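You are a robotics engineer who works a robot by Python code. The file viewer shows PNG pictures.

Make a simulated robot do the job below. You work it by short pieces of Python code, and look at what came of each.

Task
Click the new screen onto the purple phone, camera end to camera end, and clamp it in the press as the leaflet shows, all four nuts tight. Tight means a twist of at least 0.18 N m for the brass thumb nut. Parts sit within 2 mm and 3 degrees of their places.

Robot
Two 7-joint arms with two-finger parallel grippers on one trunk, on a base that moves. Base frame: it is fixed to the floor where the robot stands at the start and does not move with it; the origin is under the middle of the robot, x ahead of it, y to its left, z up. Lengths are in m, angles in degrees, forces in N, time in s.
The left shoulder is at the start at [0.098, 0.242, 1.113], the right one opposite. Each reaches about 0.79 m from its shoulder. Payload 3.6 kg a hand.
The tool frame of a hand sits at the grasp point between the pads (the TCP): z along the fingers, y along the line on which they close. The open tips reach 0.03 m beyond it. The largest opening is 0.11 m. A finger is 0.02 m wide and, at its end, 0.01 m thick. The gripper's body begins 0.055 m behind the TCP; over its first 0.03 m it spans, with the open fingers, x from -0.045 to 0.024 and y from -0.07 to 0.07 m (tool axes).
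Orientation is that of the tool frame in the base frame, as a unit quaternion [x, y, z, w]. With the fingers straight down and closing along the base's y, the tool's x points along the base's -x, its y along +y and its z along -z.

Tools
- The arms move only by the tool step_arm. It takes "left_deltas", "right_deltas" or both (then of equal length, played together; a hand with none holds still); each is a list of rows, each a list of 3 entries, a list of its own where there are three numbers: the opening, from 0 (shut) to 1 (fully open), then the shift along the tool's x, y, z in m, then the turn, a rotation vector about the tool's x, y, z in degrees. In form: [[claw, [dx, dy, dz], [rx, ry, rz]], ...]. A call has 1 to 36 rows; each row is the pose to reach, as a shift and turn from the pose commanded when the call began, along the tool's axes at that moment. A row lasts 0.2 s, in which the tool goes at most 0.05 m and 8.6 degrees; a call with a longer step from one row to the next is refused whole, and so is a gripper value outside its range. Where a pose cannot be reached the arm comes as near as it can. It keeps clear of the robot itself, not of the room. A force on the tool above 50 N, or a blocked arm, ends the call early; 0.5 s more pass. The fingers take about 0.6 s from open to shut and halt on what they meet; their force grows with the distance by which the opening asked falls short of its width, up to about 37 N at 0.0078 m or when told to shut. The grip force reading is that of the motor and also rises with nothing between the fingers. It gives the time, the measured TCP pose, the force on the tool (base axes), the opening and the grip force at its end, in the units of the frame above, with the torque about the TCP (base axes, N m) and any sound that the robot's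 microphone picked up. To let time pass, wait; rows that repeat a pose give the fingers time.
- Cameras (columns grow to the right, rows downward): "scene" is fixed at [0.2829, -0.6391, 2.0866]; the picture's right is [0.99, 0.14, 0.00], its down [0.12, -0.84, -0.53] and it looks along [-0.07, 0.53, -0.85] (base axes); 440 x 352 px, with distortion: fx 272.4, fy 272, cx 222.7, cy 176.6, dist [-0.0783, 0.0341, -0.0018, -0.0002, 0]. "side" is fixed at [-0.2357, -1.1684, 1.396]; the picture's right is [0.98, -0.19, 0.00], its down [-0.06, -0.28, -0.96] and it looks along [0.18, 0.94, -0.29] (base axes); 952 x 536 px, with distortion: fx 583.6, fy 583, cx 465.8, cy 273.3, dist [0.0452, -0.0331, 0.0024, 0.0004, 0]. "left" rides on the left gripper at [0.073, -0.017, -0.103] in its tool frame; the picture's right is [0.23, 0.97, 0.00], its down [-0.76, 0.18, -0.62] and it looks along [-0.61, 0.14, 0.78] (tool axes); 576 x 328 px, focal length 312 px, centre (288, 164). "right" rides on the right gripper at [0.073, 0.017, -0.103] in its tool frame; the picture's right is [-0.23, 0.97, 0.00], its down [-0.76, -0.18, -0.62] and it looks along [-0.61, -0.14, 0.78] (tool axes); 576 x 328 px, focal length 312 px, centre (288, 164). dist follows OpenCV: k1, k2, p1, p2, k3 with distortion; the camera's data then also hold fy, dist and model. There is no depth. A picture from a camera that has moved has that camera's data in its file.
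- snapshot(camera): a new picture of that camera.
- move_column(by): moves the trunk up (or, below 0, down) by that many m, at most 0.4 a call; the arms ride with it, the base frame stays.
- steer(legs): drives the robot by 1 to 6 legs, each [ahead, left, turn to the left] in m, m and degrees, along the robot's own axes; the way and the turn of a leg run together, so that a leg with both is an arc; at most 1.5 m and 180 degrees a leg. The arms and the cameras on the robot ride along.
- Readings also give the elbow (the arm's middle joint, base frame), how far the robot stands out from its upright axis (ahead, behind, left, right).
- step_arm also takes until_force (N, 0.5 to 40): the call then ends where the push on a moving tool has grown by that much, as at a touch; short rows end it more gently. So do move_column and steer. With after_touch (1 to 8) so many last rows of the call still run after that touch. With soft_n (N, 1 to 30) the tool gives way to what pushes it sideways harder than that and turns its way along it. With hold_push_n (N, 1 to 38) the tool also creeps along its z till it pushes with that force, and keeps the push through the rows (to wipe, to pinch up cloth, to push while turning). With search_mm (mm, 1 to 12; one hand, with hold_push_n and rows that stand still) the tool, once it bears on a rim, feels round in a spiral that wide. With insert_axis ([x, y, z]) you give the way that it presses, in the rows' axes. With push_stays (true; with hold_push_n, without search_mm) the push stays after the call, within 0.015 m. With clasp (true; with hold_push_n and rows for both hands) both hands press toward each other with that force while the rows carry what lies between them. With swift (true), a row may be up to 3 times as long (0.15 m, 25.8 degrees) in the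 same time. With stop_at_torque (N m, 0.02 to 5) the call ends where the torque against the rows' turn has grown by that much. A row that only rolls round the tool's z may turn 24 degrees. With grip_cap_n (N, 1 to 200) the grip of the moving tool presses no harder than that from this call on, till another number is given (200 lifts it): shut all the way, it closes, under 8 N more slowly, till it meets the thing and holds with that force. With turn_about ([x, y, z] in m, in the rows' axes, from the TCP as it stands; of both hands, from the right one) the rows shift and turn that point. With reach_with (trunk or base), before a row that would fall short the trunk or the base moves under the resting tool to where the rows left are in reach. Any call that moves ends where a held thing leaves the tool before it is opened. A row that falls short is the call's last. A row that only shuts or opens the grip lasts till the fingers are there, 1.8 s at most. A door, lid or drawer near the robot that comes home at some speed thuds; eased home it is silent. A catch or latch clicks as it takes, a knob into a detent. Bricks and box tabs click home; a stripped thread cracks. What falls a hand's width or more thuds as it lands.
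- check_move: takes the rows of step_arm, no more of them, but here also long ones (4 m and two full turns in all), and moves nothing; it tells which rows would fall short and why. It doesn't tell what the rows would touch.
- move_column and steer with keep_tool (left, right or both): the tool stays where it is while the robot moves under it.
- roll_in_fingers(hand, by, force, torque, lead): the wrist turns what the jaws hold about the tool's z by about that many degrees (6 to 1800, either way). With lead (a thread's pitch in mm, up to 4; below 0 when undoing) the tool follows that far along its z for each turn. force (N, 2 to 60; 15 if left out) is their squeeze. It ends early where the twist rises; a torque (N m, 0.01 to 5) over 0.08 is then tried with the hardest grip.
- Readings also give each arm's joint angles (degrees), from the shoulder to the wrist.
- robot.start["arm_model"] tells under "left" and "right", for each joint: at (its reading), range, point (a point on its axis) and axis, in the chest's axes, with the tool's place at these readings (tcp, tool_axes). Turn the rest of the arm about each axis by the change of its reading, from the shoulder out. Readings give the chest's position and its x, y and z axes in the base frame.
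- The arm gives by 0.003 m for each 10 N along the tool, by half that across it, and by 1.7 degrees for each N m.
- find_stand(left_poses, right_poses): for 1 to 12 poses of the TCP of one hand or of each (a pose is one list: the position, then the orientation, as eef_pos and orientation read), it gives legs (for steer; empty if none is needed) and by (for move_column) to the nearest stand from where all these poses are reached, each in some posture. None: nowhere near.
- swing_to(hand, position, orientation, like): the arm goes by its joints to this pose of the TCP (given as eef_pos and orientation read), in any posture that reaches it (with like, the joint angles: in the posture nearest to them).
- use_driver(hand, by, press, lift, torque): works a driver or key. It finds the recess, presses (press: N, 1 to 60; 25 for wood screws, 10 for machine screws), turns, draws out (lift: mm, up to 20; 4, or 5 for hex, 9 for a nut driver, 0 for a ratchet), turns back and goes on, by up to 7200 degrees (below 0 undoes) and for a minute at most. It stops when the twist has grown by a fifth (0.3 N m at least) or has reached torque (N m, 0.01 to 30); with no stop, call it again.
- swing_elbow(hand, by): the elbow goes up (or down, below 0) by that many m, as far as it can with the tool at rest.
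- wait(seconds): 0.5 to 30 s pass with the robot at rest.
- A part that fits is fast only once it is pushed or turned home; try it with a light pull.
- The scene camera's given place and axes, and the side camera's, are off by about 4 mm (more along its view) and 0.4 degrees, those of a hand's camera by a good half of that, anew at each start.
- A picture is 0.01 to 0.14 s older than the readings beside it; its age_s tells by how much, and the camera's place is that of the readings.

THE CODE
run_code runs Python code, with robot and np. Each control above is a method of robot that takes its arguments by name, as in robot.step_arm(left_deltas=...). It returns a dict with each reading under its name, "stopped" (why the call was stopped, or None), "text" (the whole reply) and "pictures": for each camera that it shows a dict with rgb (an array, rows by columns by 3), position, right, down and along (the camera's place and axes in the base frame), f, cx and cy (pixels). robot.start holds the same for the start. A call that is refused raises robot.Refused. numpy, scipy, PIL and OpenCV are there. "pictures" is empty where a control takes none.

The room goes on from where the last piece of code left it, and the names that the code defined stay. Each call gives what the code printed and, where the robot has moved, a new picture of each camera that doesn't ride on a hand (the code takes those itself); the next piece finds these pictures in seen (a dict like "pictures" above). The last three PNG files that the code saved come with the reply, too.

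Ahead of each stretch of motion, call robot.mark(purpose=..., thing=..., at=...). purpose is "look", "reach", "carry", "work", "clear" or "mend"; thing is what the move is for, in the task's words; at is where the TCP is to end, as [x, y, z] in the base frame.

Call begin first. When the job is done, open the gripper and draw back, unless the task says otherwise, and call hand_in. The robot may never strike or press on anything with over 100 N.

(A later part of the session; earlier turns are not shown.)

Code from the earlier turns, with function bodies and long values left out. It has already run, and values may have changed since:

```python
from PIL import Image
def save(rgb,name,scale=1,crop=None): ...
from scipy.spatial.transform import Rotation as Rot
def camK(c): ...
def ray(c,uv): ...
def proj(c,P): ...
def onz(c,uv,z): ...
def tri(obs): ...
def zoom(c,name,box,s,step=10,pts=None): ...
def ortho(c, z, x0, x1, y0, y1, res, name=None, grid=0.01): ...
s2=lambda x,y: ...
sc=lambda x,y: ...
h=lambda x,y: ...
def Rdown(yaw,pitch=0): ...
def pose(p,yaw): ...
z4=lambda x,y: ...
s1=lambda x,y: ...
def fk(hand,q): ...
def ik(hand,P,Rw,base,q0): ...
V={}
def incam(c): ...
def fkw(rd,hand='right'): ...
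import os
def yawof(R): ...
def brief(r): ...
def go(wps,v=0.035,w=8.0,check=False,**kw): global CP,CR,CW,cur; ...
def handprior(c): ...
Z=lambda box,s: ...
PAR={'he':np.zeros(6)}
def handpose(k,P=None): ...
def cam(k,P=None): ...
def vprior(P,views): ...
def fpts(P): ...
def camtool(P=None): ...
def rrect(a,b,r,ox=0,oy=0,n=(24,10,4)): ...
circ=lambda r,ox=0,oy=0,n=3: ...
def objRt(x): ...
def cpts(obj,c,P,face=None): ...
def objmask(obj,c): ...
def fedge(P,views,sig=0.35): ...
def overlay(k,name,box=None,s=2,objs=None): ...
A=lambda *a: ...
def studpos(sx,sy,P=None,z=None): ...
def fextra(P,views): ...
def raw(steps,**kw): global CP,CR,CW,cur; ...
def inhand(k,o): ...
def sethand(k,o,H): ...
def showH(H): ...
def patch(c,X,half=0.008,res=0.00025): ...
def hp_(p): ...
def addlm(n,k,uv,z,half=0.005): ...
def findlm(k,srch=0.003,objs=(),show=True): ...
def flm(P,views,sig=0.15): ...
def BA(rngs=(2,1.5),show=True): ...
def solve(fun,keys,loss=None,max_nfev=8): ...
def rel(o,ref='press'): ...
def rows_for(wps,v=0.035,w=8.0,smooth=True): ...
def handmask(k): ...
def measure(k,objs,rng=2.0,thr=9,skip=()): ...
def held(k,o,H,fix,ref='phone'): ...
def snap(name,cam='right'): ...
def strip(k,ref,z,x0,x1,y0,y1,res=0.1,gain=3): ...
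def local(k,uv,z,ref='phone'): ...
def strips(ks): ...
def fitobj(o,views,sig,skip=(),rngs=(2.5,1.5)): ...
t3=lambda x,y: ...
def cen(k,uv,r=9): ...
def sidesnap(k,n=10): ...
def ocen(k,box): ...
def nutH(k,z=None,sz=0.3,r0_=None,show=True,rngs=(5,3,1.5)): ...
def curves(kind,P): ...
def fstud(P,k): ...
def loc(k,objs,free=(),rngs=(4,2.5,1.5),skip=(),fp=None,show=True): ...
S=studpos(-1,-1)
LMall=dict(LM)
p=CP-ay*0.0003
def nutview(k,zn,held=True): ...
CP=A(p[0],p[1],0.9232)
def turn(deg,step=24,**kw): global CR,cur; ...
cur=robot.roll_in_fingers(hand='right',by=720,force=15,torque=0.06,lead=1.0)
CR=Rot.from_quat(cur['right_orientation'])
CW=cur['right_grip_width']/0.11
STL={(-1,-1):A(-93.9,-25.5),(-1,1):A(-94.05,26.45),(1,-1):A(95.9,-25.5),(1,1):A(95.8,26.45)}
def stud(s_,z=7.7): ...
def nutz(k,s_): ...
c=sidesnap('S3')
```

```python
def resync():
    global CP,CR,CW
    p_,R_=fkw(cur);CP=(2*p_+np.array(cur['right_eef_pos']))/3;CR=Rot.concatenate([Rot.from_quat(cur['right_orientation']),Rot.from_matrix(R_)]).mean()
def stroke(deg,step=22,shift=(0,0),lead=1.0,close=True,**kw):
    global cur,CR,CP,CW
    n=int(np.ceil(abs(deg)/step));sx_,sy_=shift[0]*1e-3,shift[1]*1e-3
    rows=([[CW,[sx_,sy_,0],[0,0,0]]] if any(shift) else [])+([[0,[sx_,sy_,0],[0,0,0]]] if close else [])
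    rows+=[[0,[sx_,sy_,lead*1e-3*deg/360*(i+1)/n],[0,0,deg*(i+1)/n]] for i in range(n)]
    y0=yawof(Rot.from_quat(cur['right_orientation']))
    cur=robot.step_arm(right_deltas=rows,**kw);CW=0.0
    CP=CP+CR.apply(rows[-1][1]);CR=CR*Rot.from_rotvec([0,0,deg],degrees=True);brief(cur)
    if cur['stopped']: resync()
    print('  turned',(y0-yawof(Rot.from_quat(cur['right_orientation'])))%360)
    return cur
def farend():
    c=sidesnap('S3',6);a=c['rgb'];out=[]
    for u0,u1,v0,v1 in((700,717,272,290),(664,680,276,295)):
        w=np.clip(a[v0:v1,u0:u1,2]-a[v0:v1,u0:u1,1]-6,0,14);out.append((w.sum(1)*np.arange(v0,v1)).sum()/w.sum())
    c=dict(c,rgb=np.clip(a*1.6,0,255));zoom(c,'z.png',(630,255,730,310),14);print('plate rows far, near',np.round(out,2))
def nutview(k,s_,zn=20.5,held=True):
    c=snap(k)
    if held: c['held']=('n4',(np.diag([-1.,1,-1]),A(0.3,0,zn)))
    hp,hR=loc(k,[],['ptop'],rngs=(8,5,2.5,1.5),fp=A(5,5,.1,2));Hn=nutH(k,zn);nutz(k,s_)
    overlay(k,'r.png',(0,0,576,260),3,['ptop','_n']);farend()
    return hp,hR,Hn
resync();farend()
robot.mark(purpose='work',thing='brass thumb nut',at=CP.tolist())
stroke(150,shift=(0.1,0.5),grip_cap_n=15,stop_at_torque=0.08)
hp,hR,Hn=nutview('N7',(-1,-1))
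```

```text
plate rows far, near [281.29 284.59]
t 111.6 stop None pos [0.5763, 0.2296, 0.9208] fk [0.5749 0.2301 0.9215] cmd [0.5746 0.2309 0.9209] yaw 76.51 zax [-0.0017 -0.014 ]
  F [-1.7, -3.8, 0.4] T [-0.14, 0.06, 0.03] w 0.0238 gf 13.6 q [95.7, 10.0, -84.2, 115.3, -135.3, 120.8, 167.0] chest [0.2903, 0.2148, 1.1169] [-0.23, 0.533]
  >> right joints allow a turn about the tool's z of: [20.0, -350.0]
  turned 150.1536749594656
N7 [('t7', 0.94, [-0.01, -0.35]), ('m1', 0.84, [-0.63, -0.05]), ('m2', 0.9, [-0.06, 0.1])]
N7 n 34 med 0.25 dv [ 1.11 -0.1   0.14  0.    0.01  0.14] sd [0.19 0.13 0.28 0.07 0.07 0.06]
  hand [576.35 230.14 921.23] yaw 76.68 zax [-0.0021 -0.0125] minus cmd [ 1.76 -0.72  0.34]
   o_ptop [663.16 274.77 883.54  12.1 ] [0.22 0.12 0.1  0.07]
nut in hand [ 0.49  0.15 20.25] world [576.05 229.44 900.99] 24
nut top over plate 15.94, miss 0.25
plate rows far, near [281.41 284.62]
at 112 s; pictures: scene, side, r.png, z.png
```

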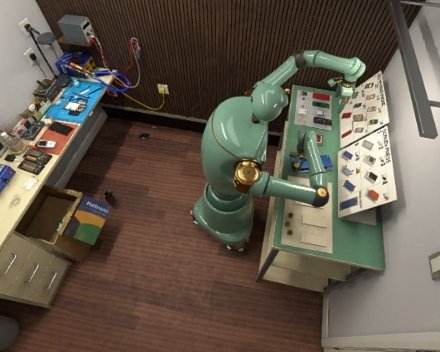

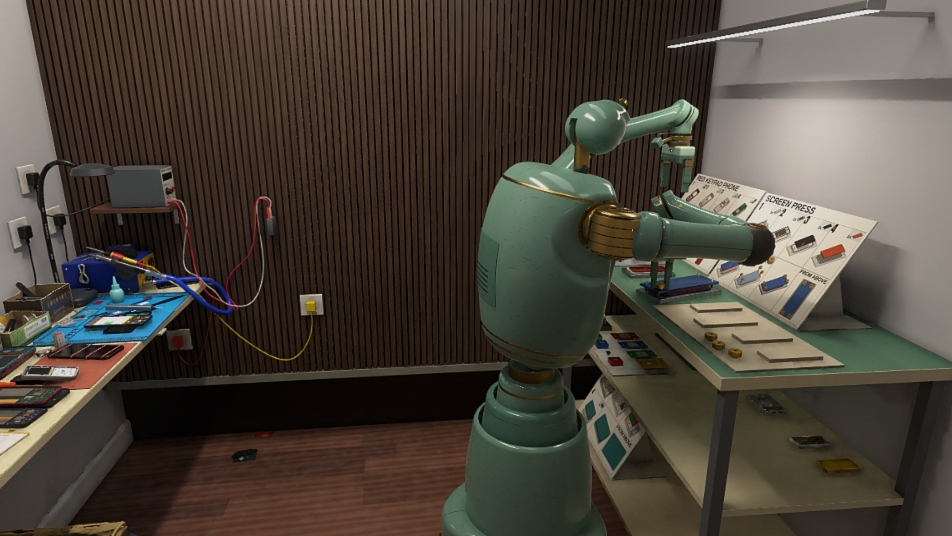

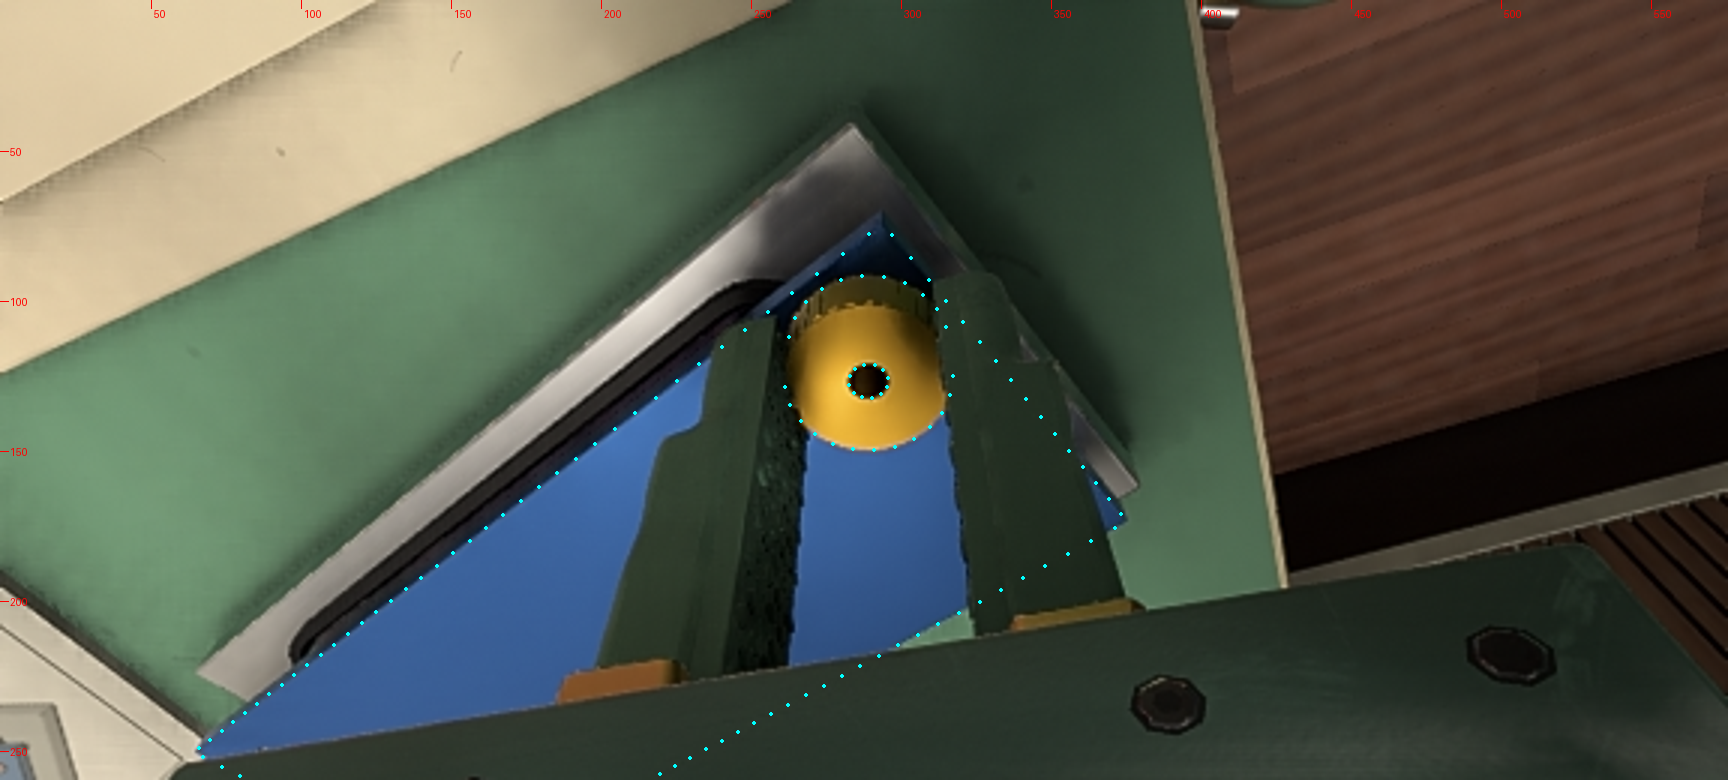

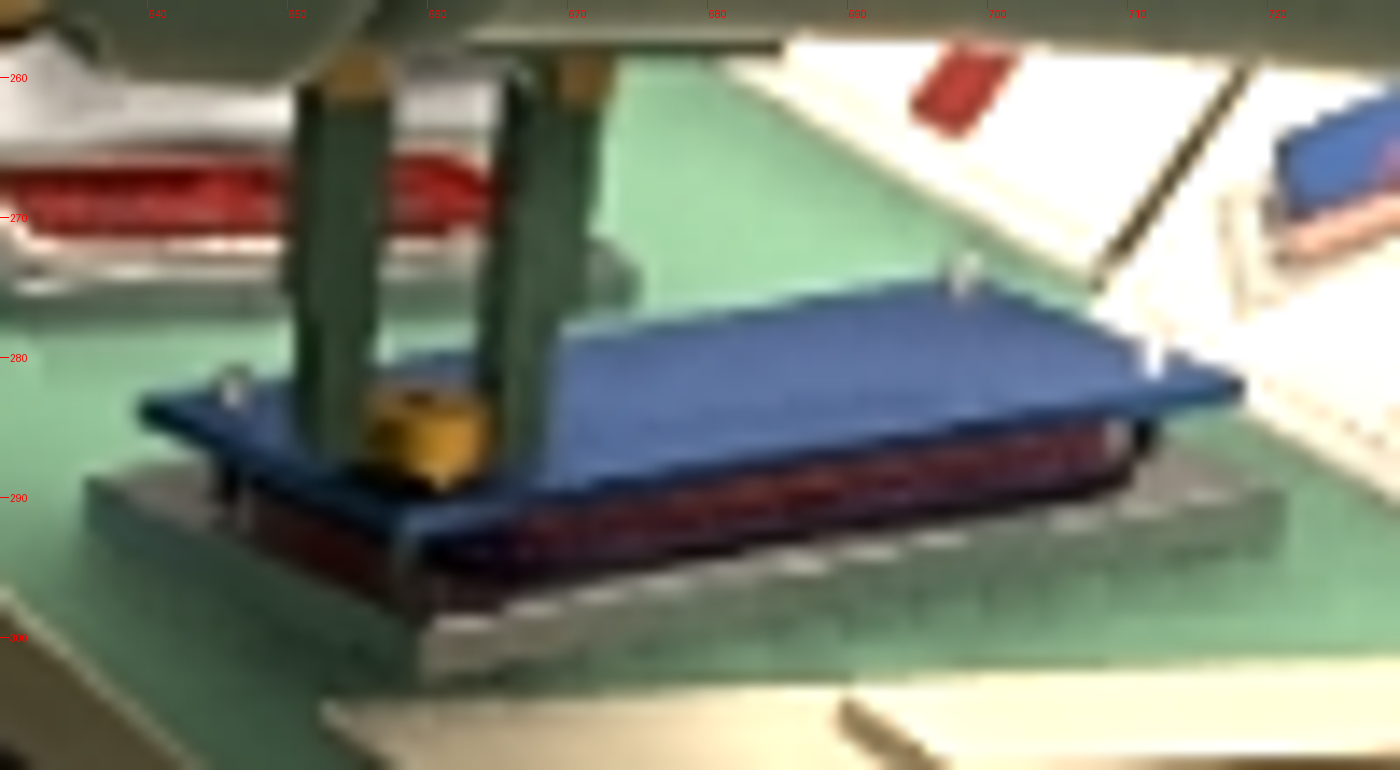

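```python
def back(deg,yaw_fix=True,shift=(0,0,0)):
    global cur,CR,CP,CW
    if yaw_fix: raw([(CP.copy(),CR,0.33),(CP+A(*shift)*1e-3,Rdown(yawof(CR)),0.33)]);rows=[]
    else: rows=[[0.33,[0,0,0],[0,0,0]]]
    n=int(np.ceil(deg/23.5));rows+=[[0.33,[0,0,0],[0,0,-deg*(i+1)/n]] for i in range(n)]
    cur=robot.step_arm(right_deltas=rows);CW=0.33;CR=CR*Rot.from_rotvec([0,0,-deg],degrees=True);brief(cur)
CR=Rot.concatenate([CR,Rot.from_quat(cur['right_orientation'])]).mean()
robot.mark(purpose='work',thing='brass thumb nut',at=CP.tolist())
back(315)
hp,hR,Hn=nutview('N8',(-1,-1),held=False)
```

```text
t 112.7 stop None pos [0.5761, 0.23, 0.9209] fk [0.5754 0.2304 0.9221] cmd [0.5746 0.2309 0.9209] yaw 76.35 zax [0.0051 0.0065]
  F [-0.4, -0.6, 0.9] T [0.02, 0.0, 0.02] w 0.0366 gf 0.0 q [95.3, 10.6, -83.7, 116.1, -135.7, 120.1, 167.6] chest [0.2905, 0.215, 1.1168] [-0.23, 0.533]
  >> right joints allow a turn about the tool's z of: [20.0, -350.0]
t 116.0 stop None pos [0.5764, 0.2294, 0.9211] fk [0.5754 0.23   0.9223] cmd [0.5746 0.2309 0.9209] yaw 31.80 zax [-0.0027  0.0096]
  F [0.9, -0.2, 0.2] T [0.02, 0.03, -0.02] w 0.0366 gf 0.0 q [123.5, 7.8, -108.5, 116.1, -99.7, 79.3, -131.7] chest [0.2906, 0.2152, 1.1168] [-0.23, 0.533]
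  >> right joints allow a turn about the tool's z of: [340.0, -40.0]
N8 [('t1', 1.0, [0.0, 0.01]), ('m1', 0.71, [-0.25, -0.07]), ('m2', 0.92, [0.19, 0.05]), ('m3', 0.91, [0.07, 0.25]), ('m5', 0.75, [-0.02, -0.07])]
N8 n 24 med 0.47 dv [-0.47 -0.47 -0.13  0.06  0.05 -0.17] sd [0.12 0.14 0.1  0.05 0.07 0.04]
  hand [575.27 229.97 921.05] yaw 31.60 zax [-0.0028  0.0111] minus cmd [ 0.68 -0.9   0.17]
   o_ptop [662.61 274.72 883.51  12.55] [0.13 0.2  0.09 0.12]
nut in hand [ 0.34 -0.81 20.33] world [575.35 229.33 900.71] 34
nut top over plate 15.43, miss 0.28
plate rows far, near [281.39 284.57]
at 116 s; pictures: scene, side, r.png, z.png
```

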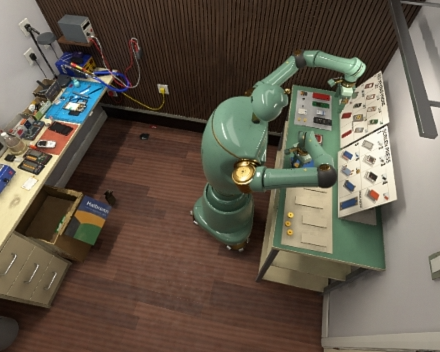

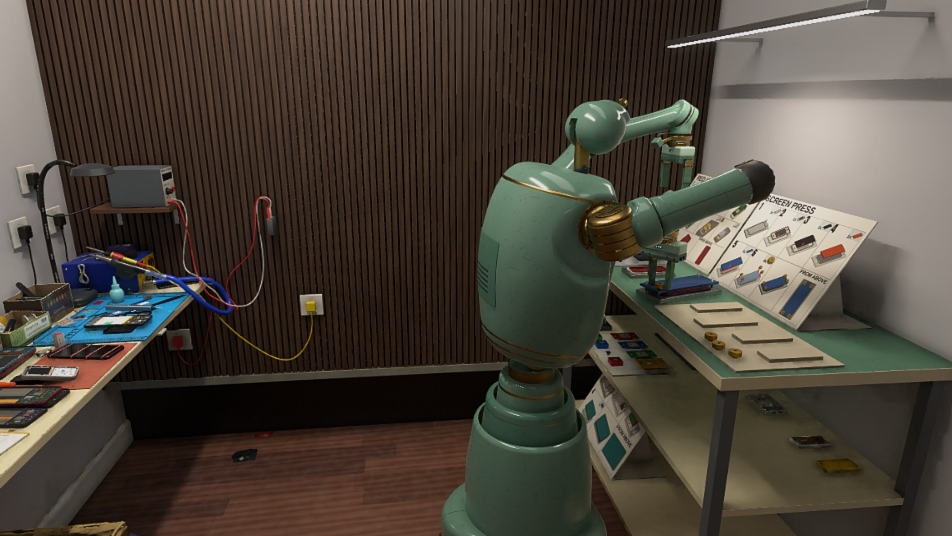

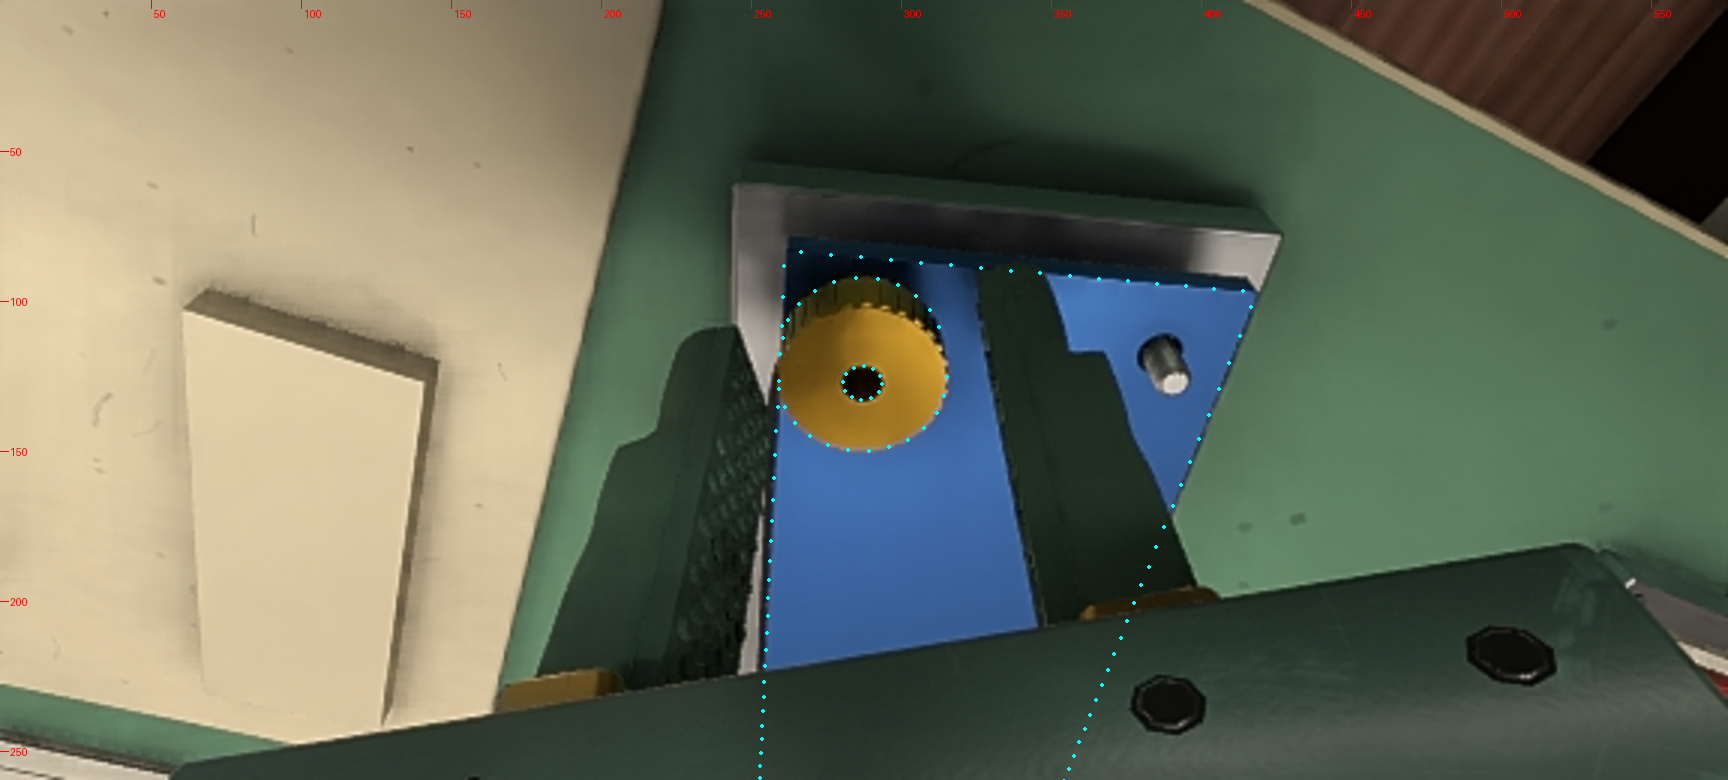

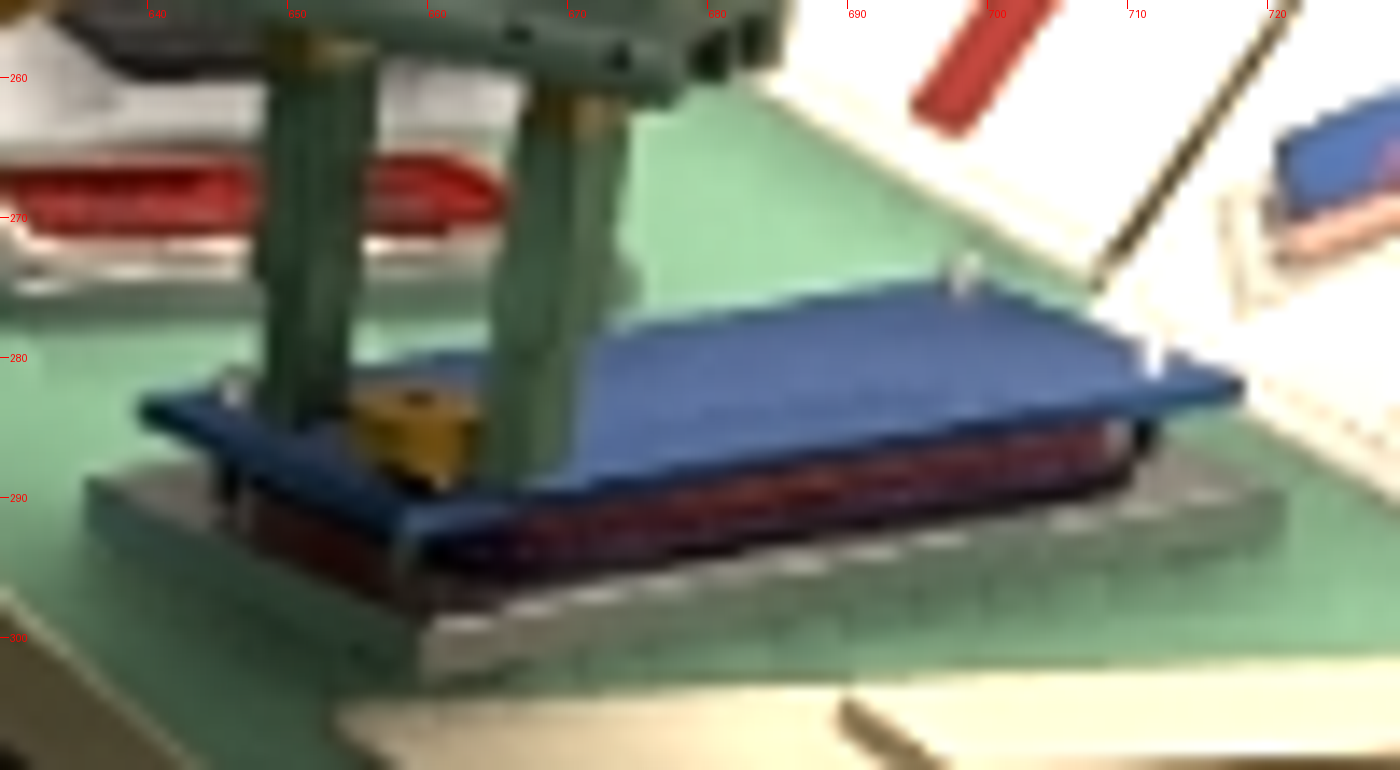

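```python
robot.mark(purpose='work',thing='brass thumb nut',at=CP.tolist())
stroke(312,step=16,shift=(0,-0.5),grip_cap_n=15,stop_at_torque=0.08)
hp,hR,Hn=nutview('N9',(-1,-1))
```

```text
t 121.5 stop None pos [0.5755, 0.2302, 0.9187] fk [0.5748 0.2298 0.9208] cmd [0.5749 0.2304 0.92  ] yaw 79.54 zax [0.0031 0.0026]
  F [0.7, 0.1, 2.0] T [0.01, 0.03, 0.05] w 0.0236 gf 14.6 q [95.9, 10.7, -84.6, 116.1, -134.6, 118.9, 165.2] chest [0.2904, 0.2152, 1.1173] [-0.23, 0.533]
  >> right joints allow a turn about the tool's z of: [30.0, -350.0]
  turned 312.257577014464
N9 [('t7', 0.93, [-0.28, -0.39]), ('m2', 0.9, [-0.05, 0.07])]
N9 n 41 med 0.21 dv [ 0.88 -0.65  0.55 -0.03 -0.    0.09] sd [0.2  0.15 0.25 0.07 0.06 0.07]
  hand [575.81 229.4  920.34] yaw 79.59 zax [0.0032 0.0027] minus cmd [ 0.96 -1.03  0.32]
   o_ptop [662.55 274.57 883.52  12.28] [0.23 0.13 0.1  0.08]
nut in hand [ 0.66  0.12 20.17] world [575.64 228.83 900.17] 25
nut top over plate 15.02, miss 0.19
plate rows far, near [281.34 284.49]
at 121 s; pictures: scene, side, r.png, z.png
```

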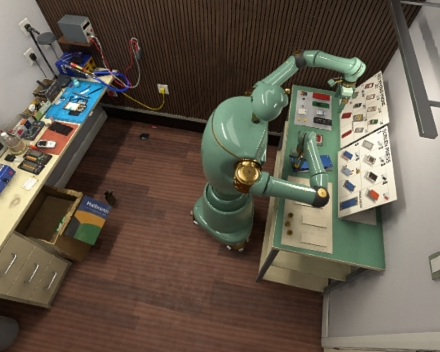

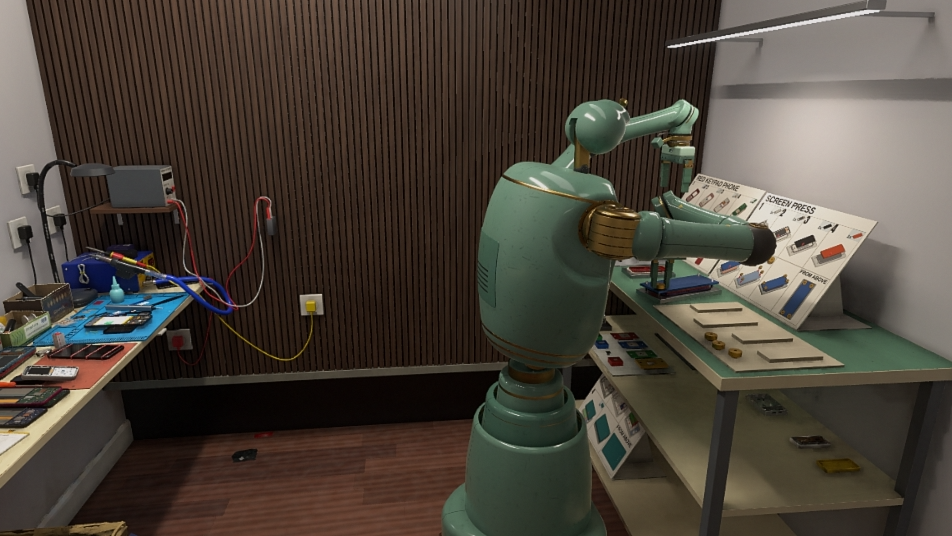

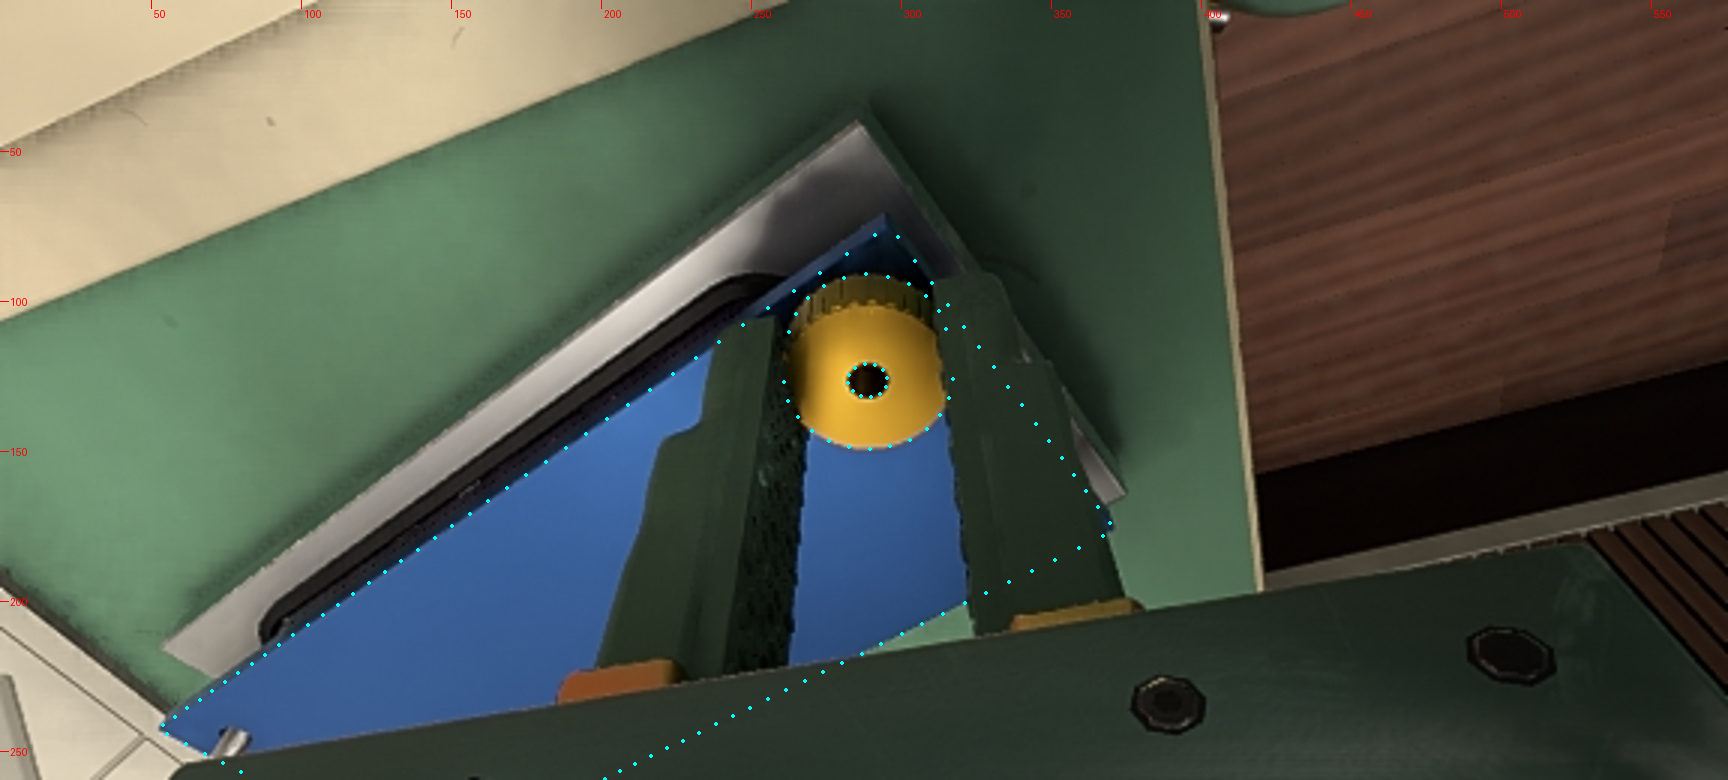

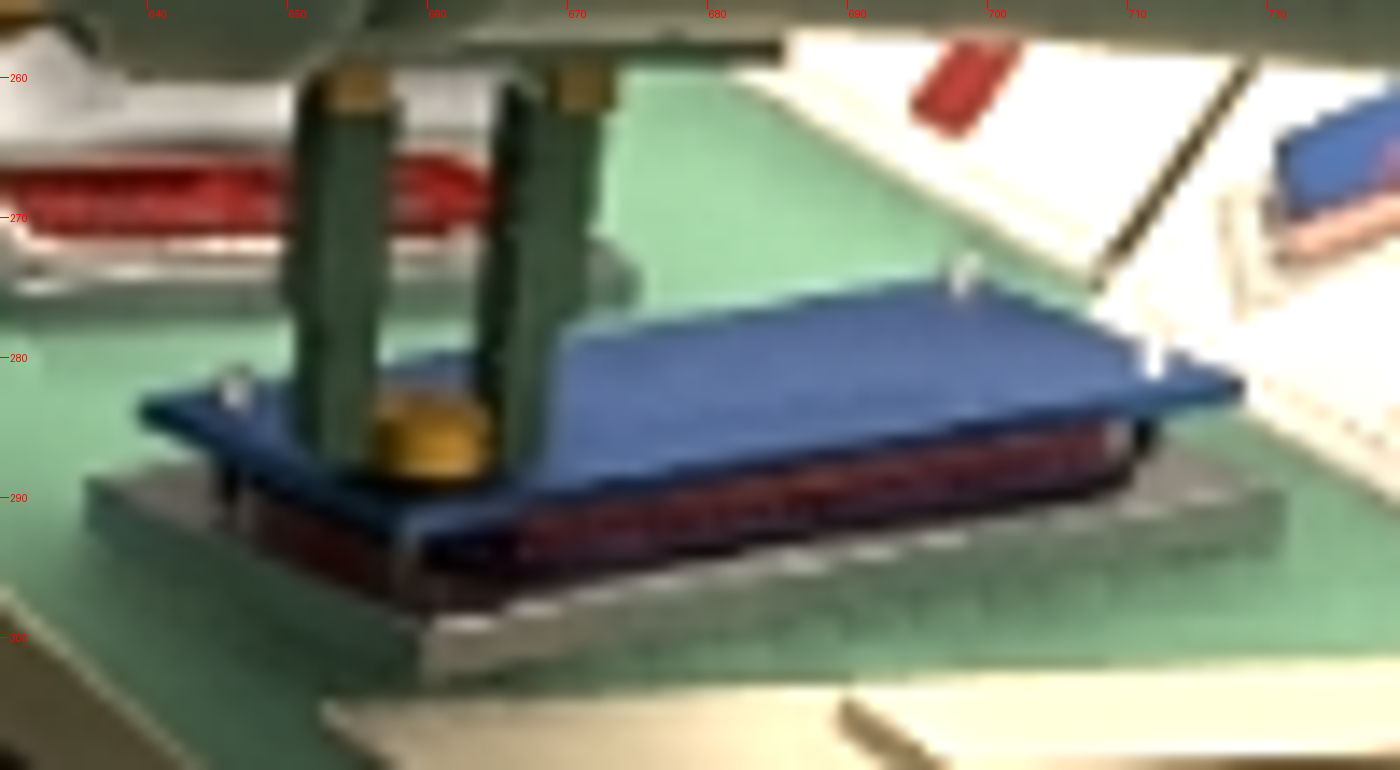

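```python
robot.mark(purpose='work',thing='brass thumb nut',at=CP.tolist())
back(315,yaw_fix=False)
hp,hR,Hn=nutview('N10',(-1,-1),held=False)
stroke(300,step=12,grip_cap_n=15,stop_at_torque=0.08)
hp,hR,Hn=nutview('N11',(-1,-1))
```

```text
t 125.2 stop None pos [0.5756, 0.2305, 0.9188] fk [0.5749 0.2296 0.9207] cmd [0.5749 0.2304 0.92  ] yaw 34.91 zax [-0.0017  0.012 ]
  F [-0.5, -0.1, 0.1] T [0.01, 0.01, -0.01] w 0.0364 gf 0.0 q [123.6, 7.6, -109.0, 116.1, -99.4, 78.7, -134.7] chest [0.2905, 0.2151, 1.1173] [-0.23, 0.533]
  >> right joints allow a turn about the tool's z of: [340.0, -30.0]
N10 [('t1', 1.0, [-0.21, -0.07]), ('m1', 0.72, [-0.05, -0.02]), ('m2', 0.89, [0.09, -0.17]), ('m3', 0.91, [0.16, 0.02]), ('m5', 0.75, [-0.01, 0.02])]
N10 n 24 med 0.80 dv [ 0.89 -0.76  0.35  0.03  0.01 -0.28] sd [0.12 0.13 0.11 0.05 0.07 0.04]
  hand [576.06 229.23 920.15] yaw 34.61 zax [-0.0017  0.0106] minus cmd [ 1.2  -1.21  0.13]
   o_ptop [662.4  275.   883.52  12.8 ] [0.13 0.22 0.09 0.12]
nut in hand [ 0.79  0.07 20.33] world [575.33 229.05 899.82] 35
nut top over plate 14.42, miss 0.18
plate rows far, near [281.32 284.18]
t 133.4 stop None pos [0.5756, 0.2306, 0.9205] fk [0.5763 0.2292 0.9211] cmd [0.5749 0.2304 0.9192] yaw 94.62 zax [0.0028 0.0001]
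  F [-2.3, -0.2, 0.1] T [0.03, 0.02, 0.01] w 0.0234 gf 14.4 q [98.8, 10.9, -86.8, 116.1, -130.8, 115.0, 152.6] chest [0.2915, 0.2149, 1.1163] [-0.23, 0.533]
  >> right joints allow a turn about the tool's z of: [40.0, -330.0]
  >> heard: pop
  turned 300.29132975724804
N11 [('t7', 0.93, [0.03, -0.0])]
N11 n 44 med 0.29 dv [-0.08 -0.88 -0.6  -0.04 -0.   -0.04] sd [0.25 0.21 0.24 0.07 0.06 0.08]
  hand [575.83 229.07 919.61] yaw 94.46 zax [0.004  0.0006] minus cmd [ 0.98 -1.37  0.42]
   o_ptop [657.   274.37 883.53  13.43] [0.27 0.14 0.1  0.09]
nut in hand [ 0.45  0.09 20.27] world [575.86 228.62 899.34] 24
nut top over plate 18.24, miss 4.09
plate rows far, near [279.35 283.79]
at 133 s; pictures: scene, side, r.png, z.png
```

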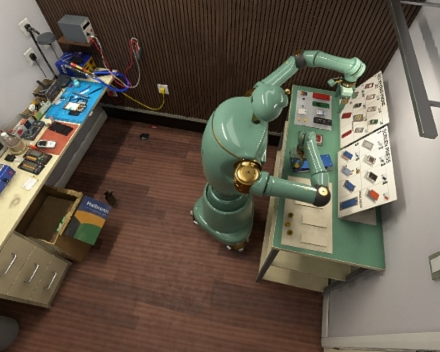

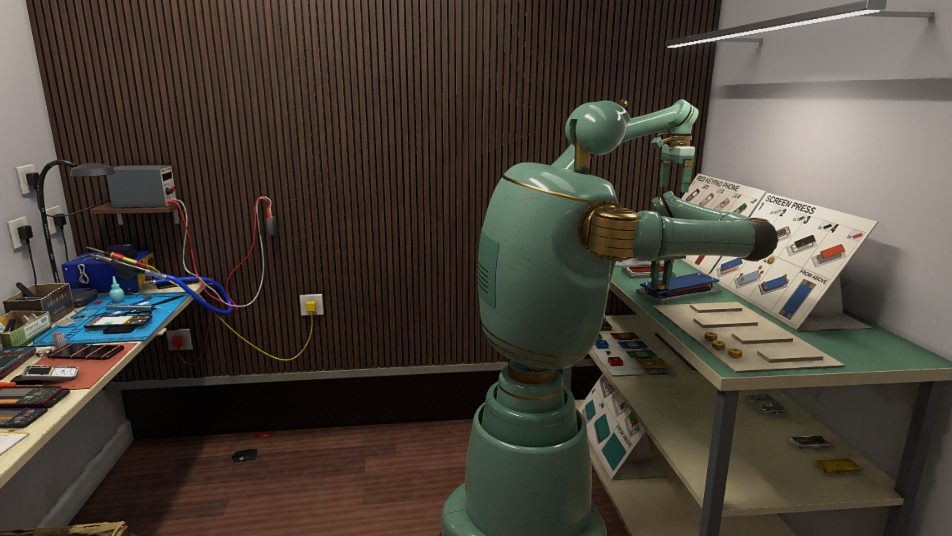

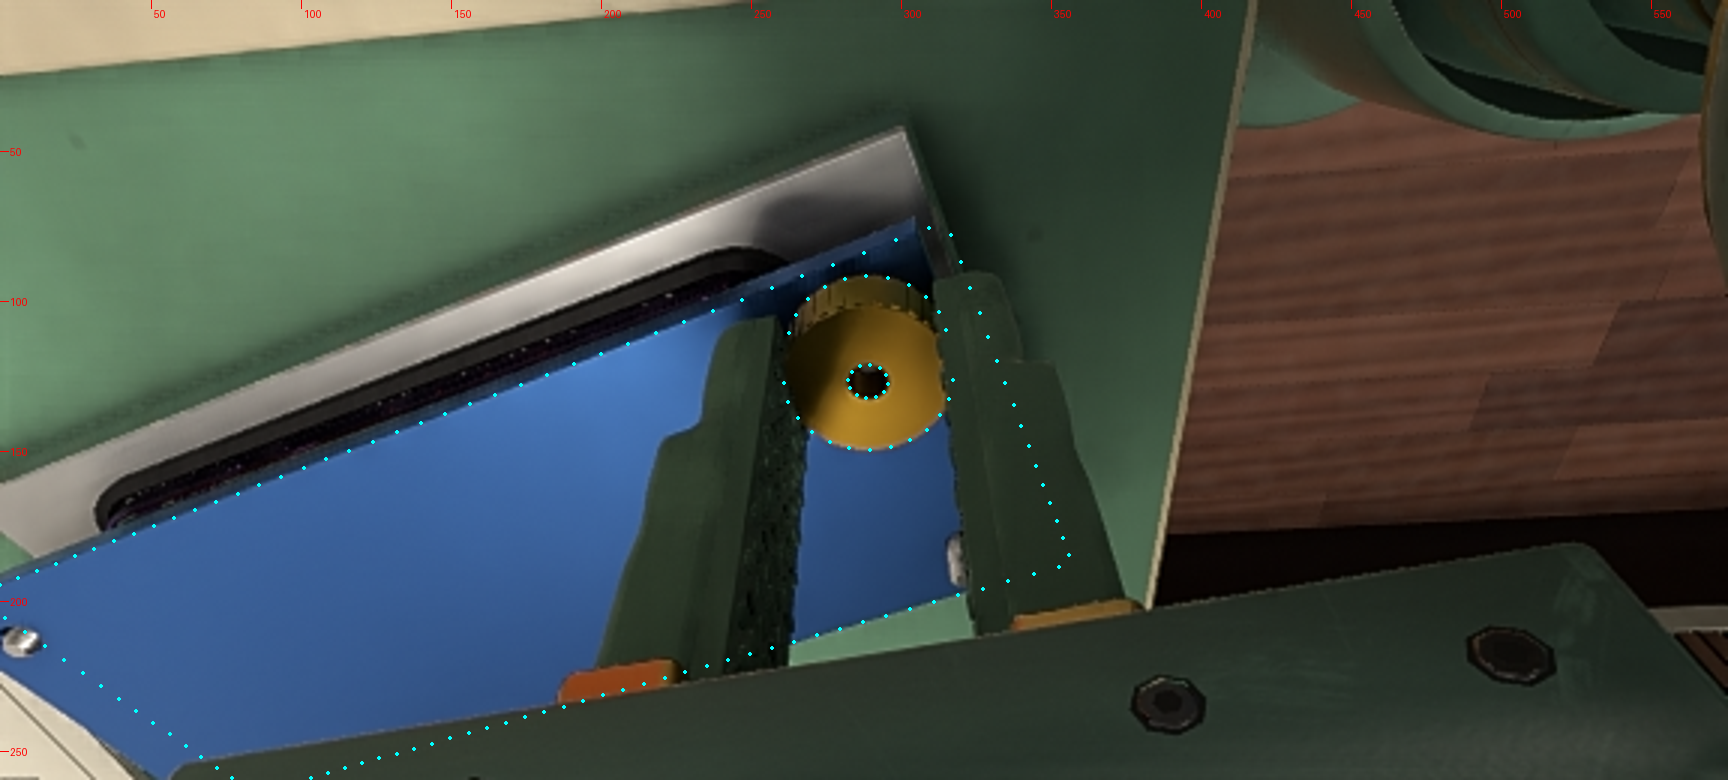

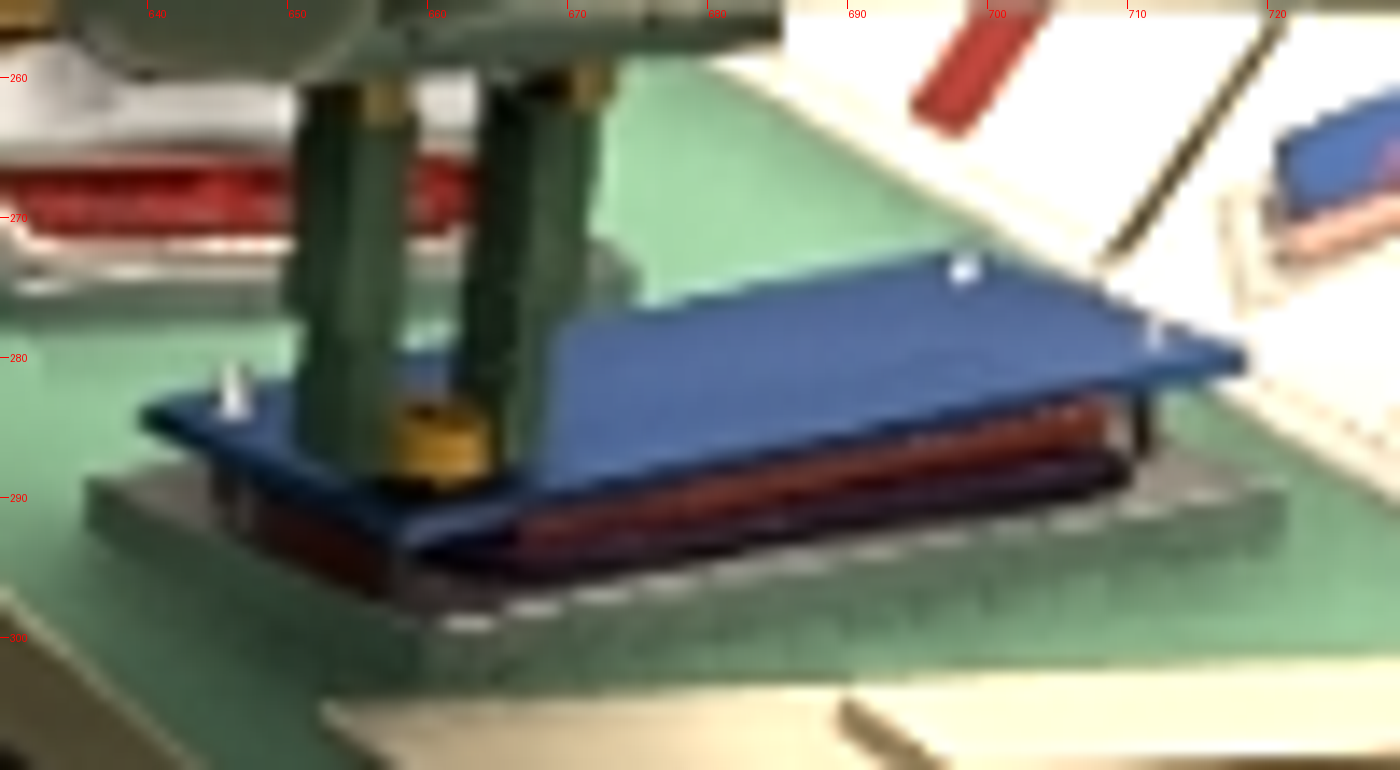

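```python
print(cur['text'])
c=sidesnap('S4',16)
def g2(c,gain=1.0,gam=0.55): return dict(c,rgb=np.clip(255*(np.asarray(c['rgb'],float)/255)**gam*gain,0,255))
ims=[]
for k in('S2','S4'):
    zoom(g2(V[k]),'t.png',(640,272,725,302),16);ims.append(np.array(Image.open('t.png')))
os.remove('t.png')
save(np.vstack(ims),'z.png')
V['N11']['rgb']=np.mean([robot.snapshot(camera='right')['pictures']['right']['rgb'] for i in range(16)],axis=0)
zoom(g2(V['N11'],1.3,0.5),'z1.png',(0,70,280,230),5)
zoom(g2(V['N9'],1.3,0.5),'z2.png',(30,80,290,260),5)
```

```text
t: 133.4
left_eef_pos: [0.7388, 0.4872, 1.1453]
left_orientation: [-0.001, 1.0, 0.0, 0.0]
left_force: [-0.4, 0.1, 0.2]
left_torque: [-0.03, 0.0, 0.01]
left_grip_width: 0.1099
left_grip_force: 0.1
left_joint angles: [137.2, 43.0, -100.6, 84.0, 163.4, -133.9, 91.6]
left_elbow: [0.5153, 0.6486, 1.2491]
right_eef_pos: [0.5756, 0.2306, 0.9205]
right_orientation: [0.735, -0.678, 0.001, -0.001]
right_force: [-2.3, -0.2, 0.1]
right_torque: [0.03, 0.02, 0.01]
right_grip_width: 0.0234
right_grip_force: 14.4
right_joint angles: [98.8, 10.9, -86.8, 116.1, -130.8, 115.0, 152.6]
right_elbow: [0.6219, -0.0556, 1.0928]
right joints allow a turn about the tool's z of: [40.0, -330.0]
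trunk travel left (down, up): [-0.23, 0.533]
robot x, y, heading: [0.2149, 0.2166, 0.3]
stands out: [0.579, 0.302, 0.505, 0.331]
chest position: [0.2915, 0.2149, 1.1163]
chest axes: [[0.9755, 0.0031, -0.2198], [-0.0032, 1.0, -0.0001], [0.2198, 0.0008, 0.9755]]
heard: pop
at 133 s; pictures: z.png, z1.png, z2.png
```

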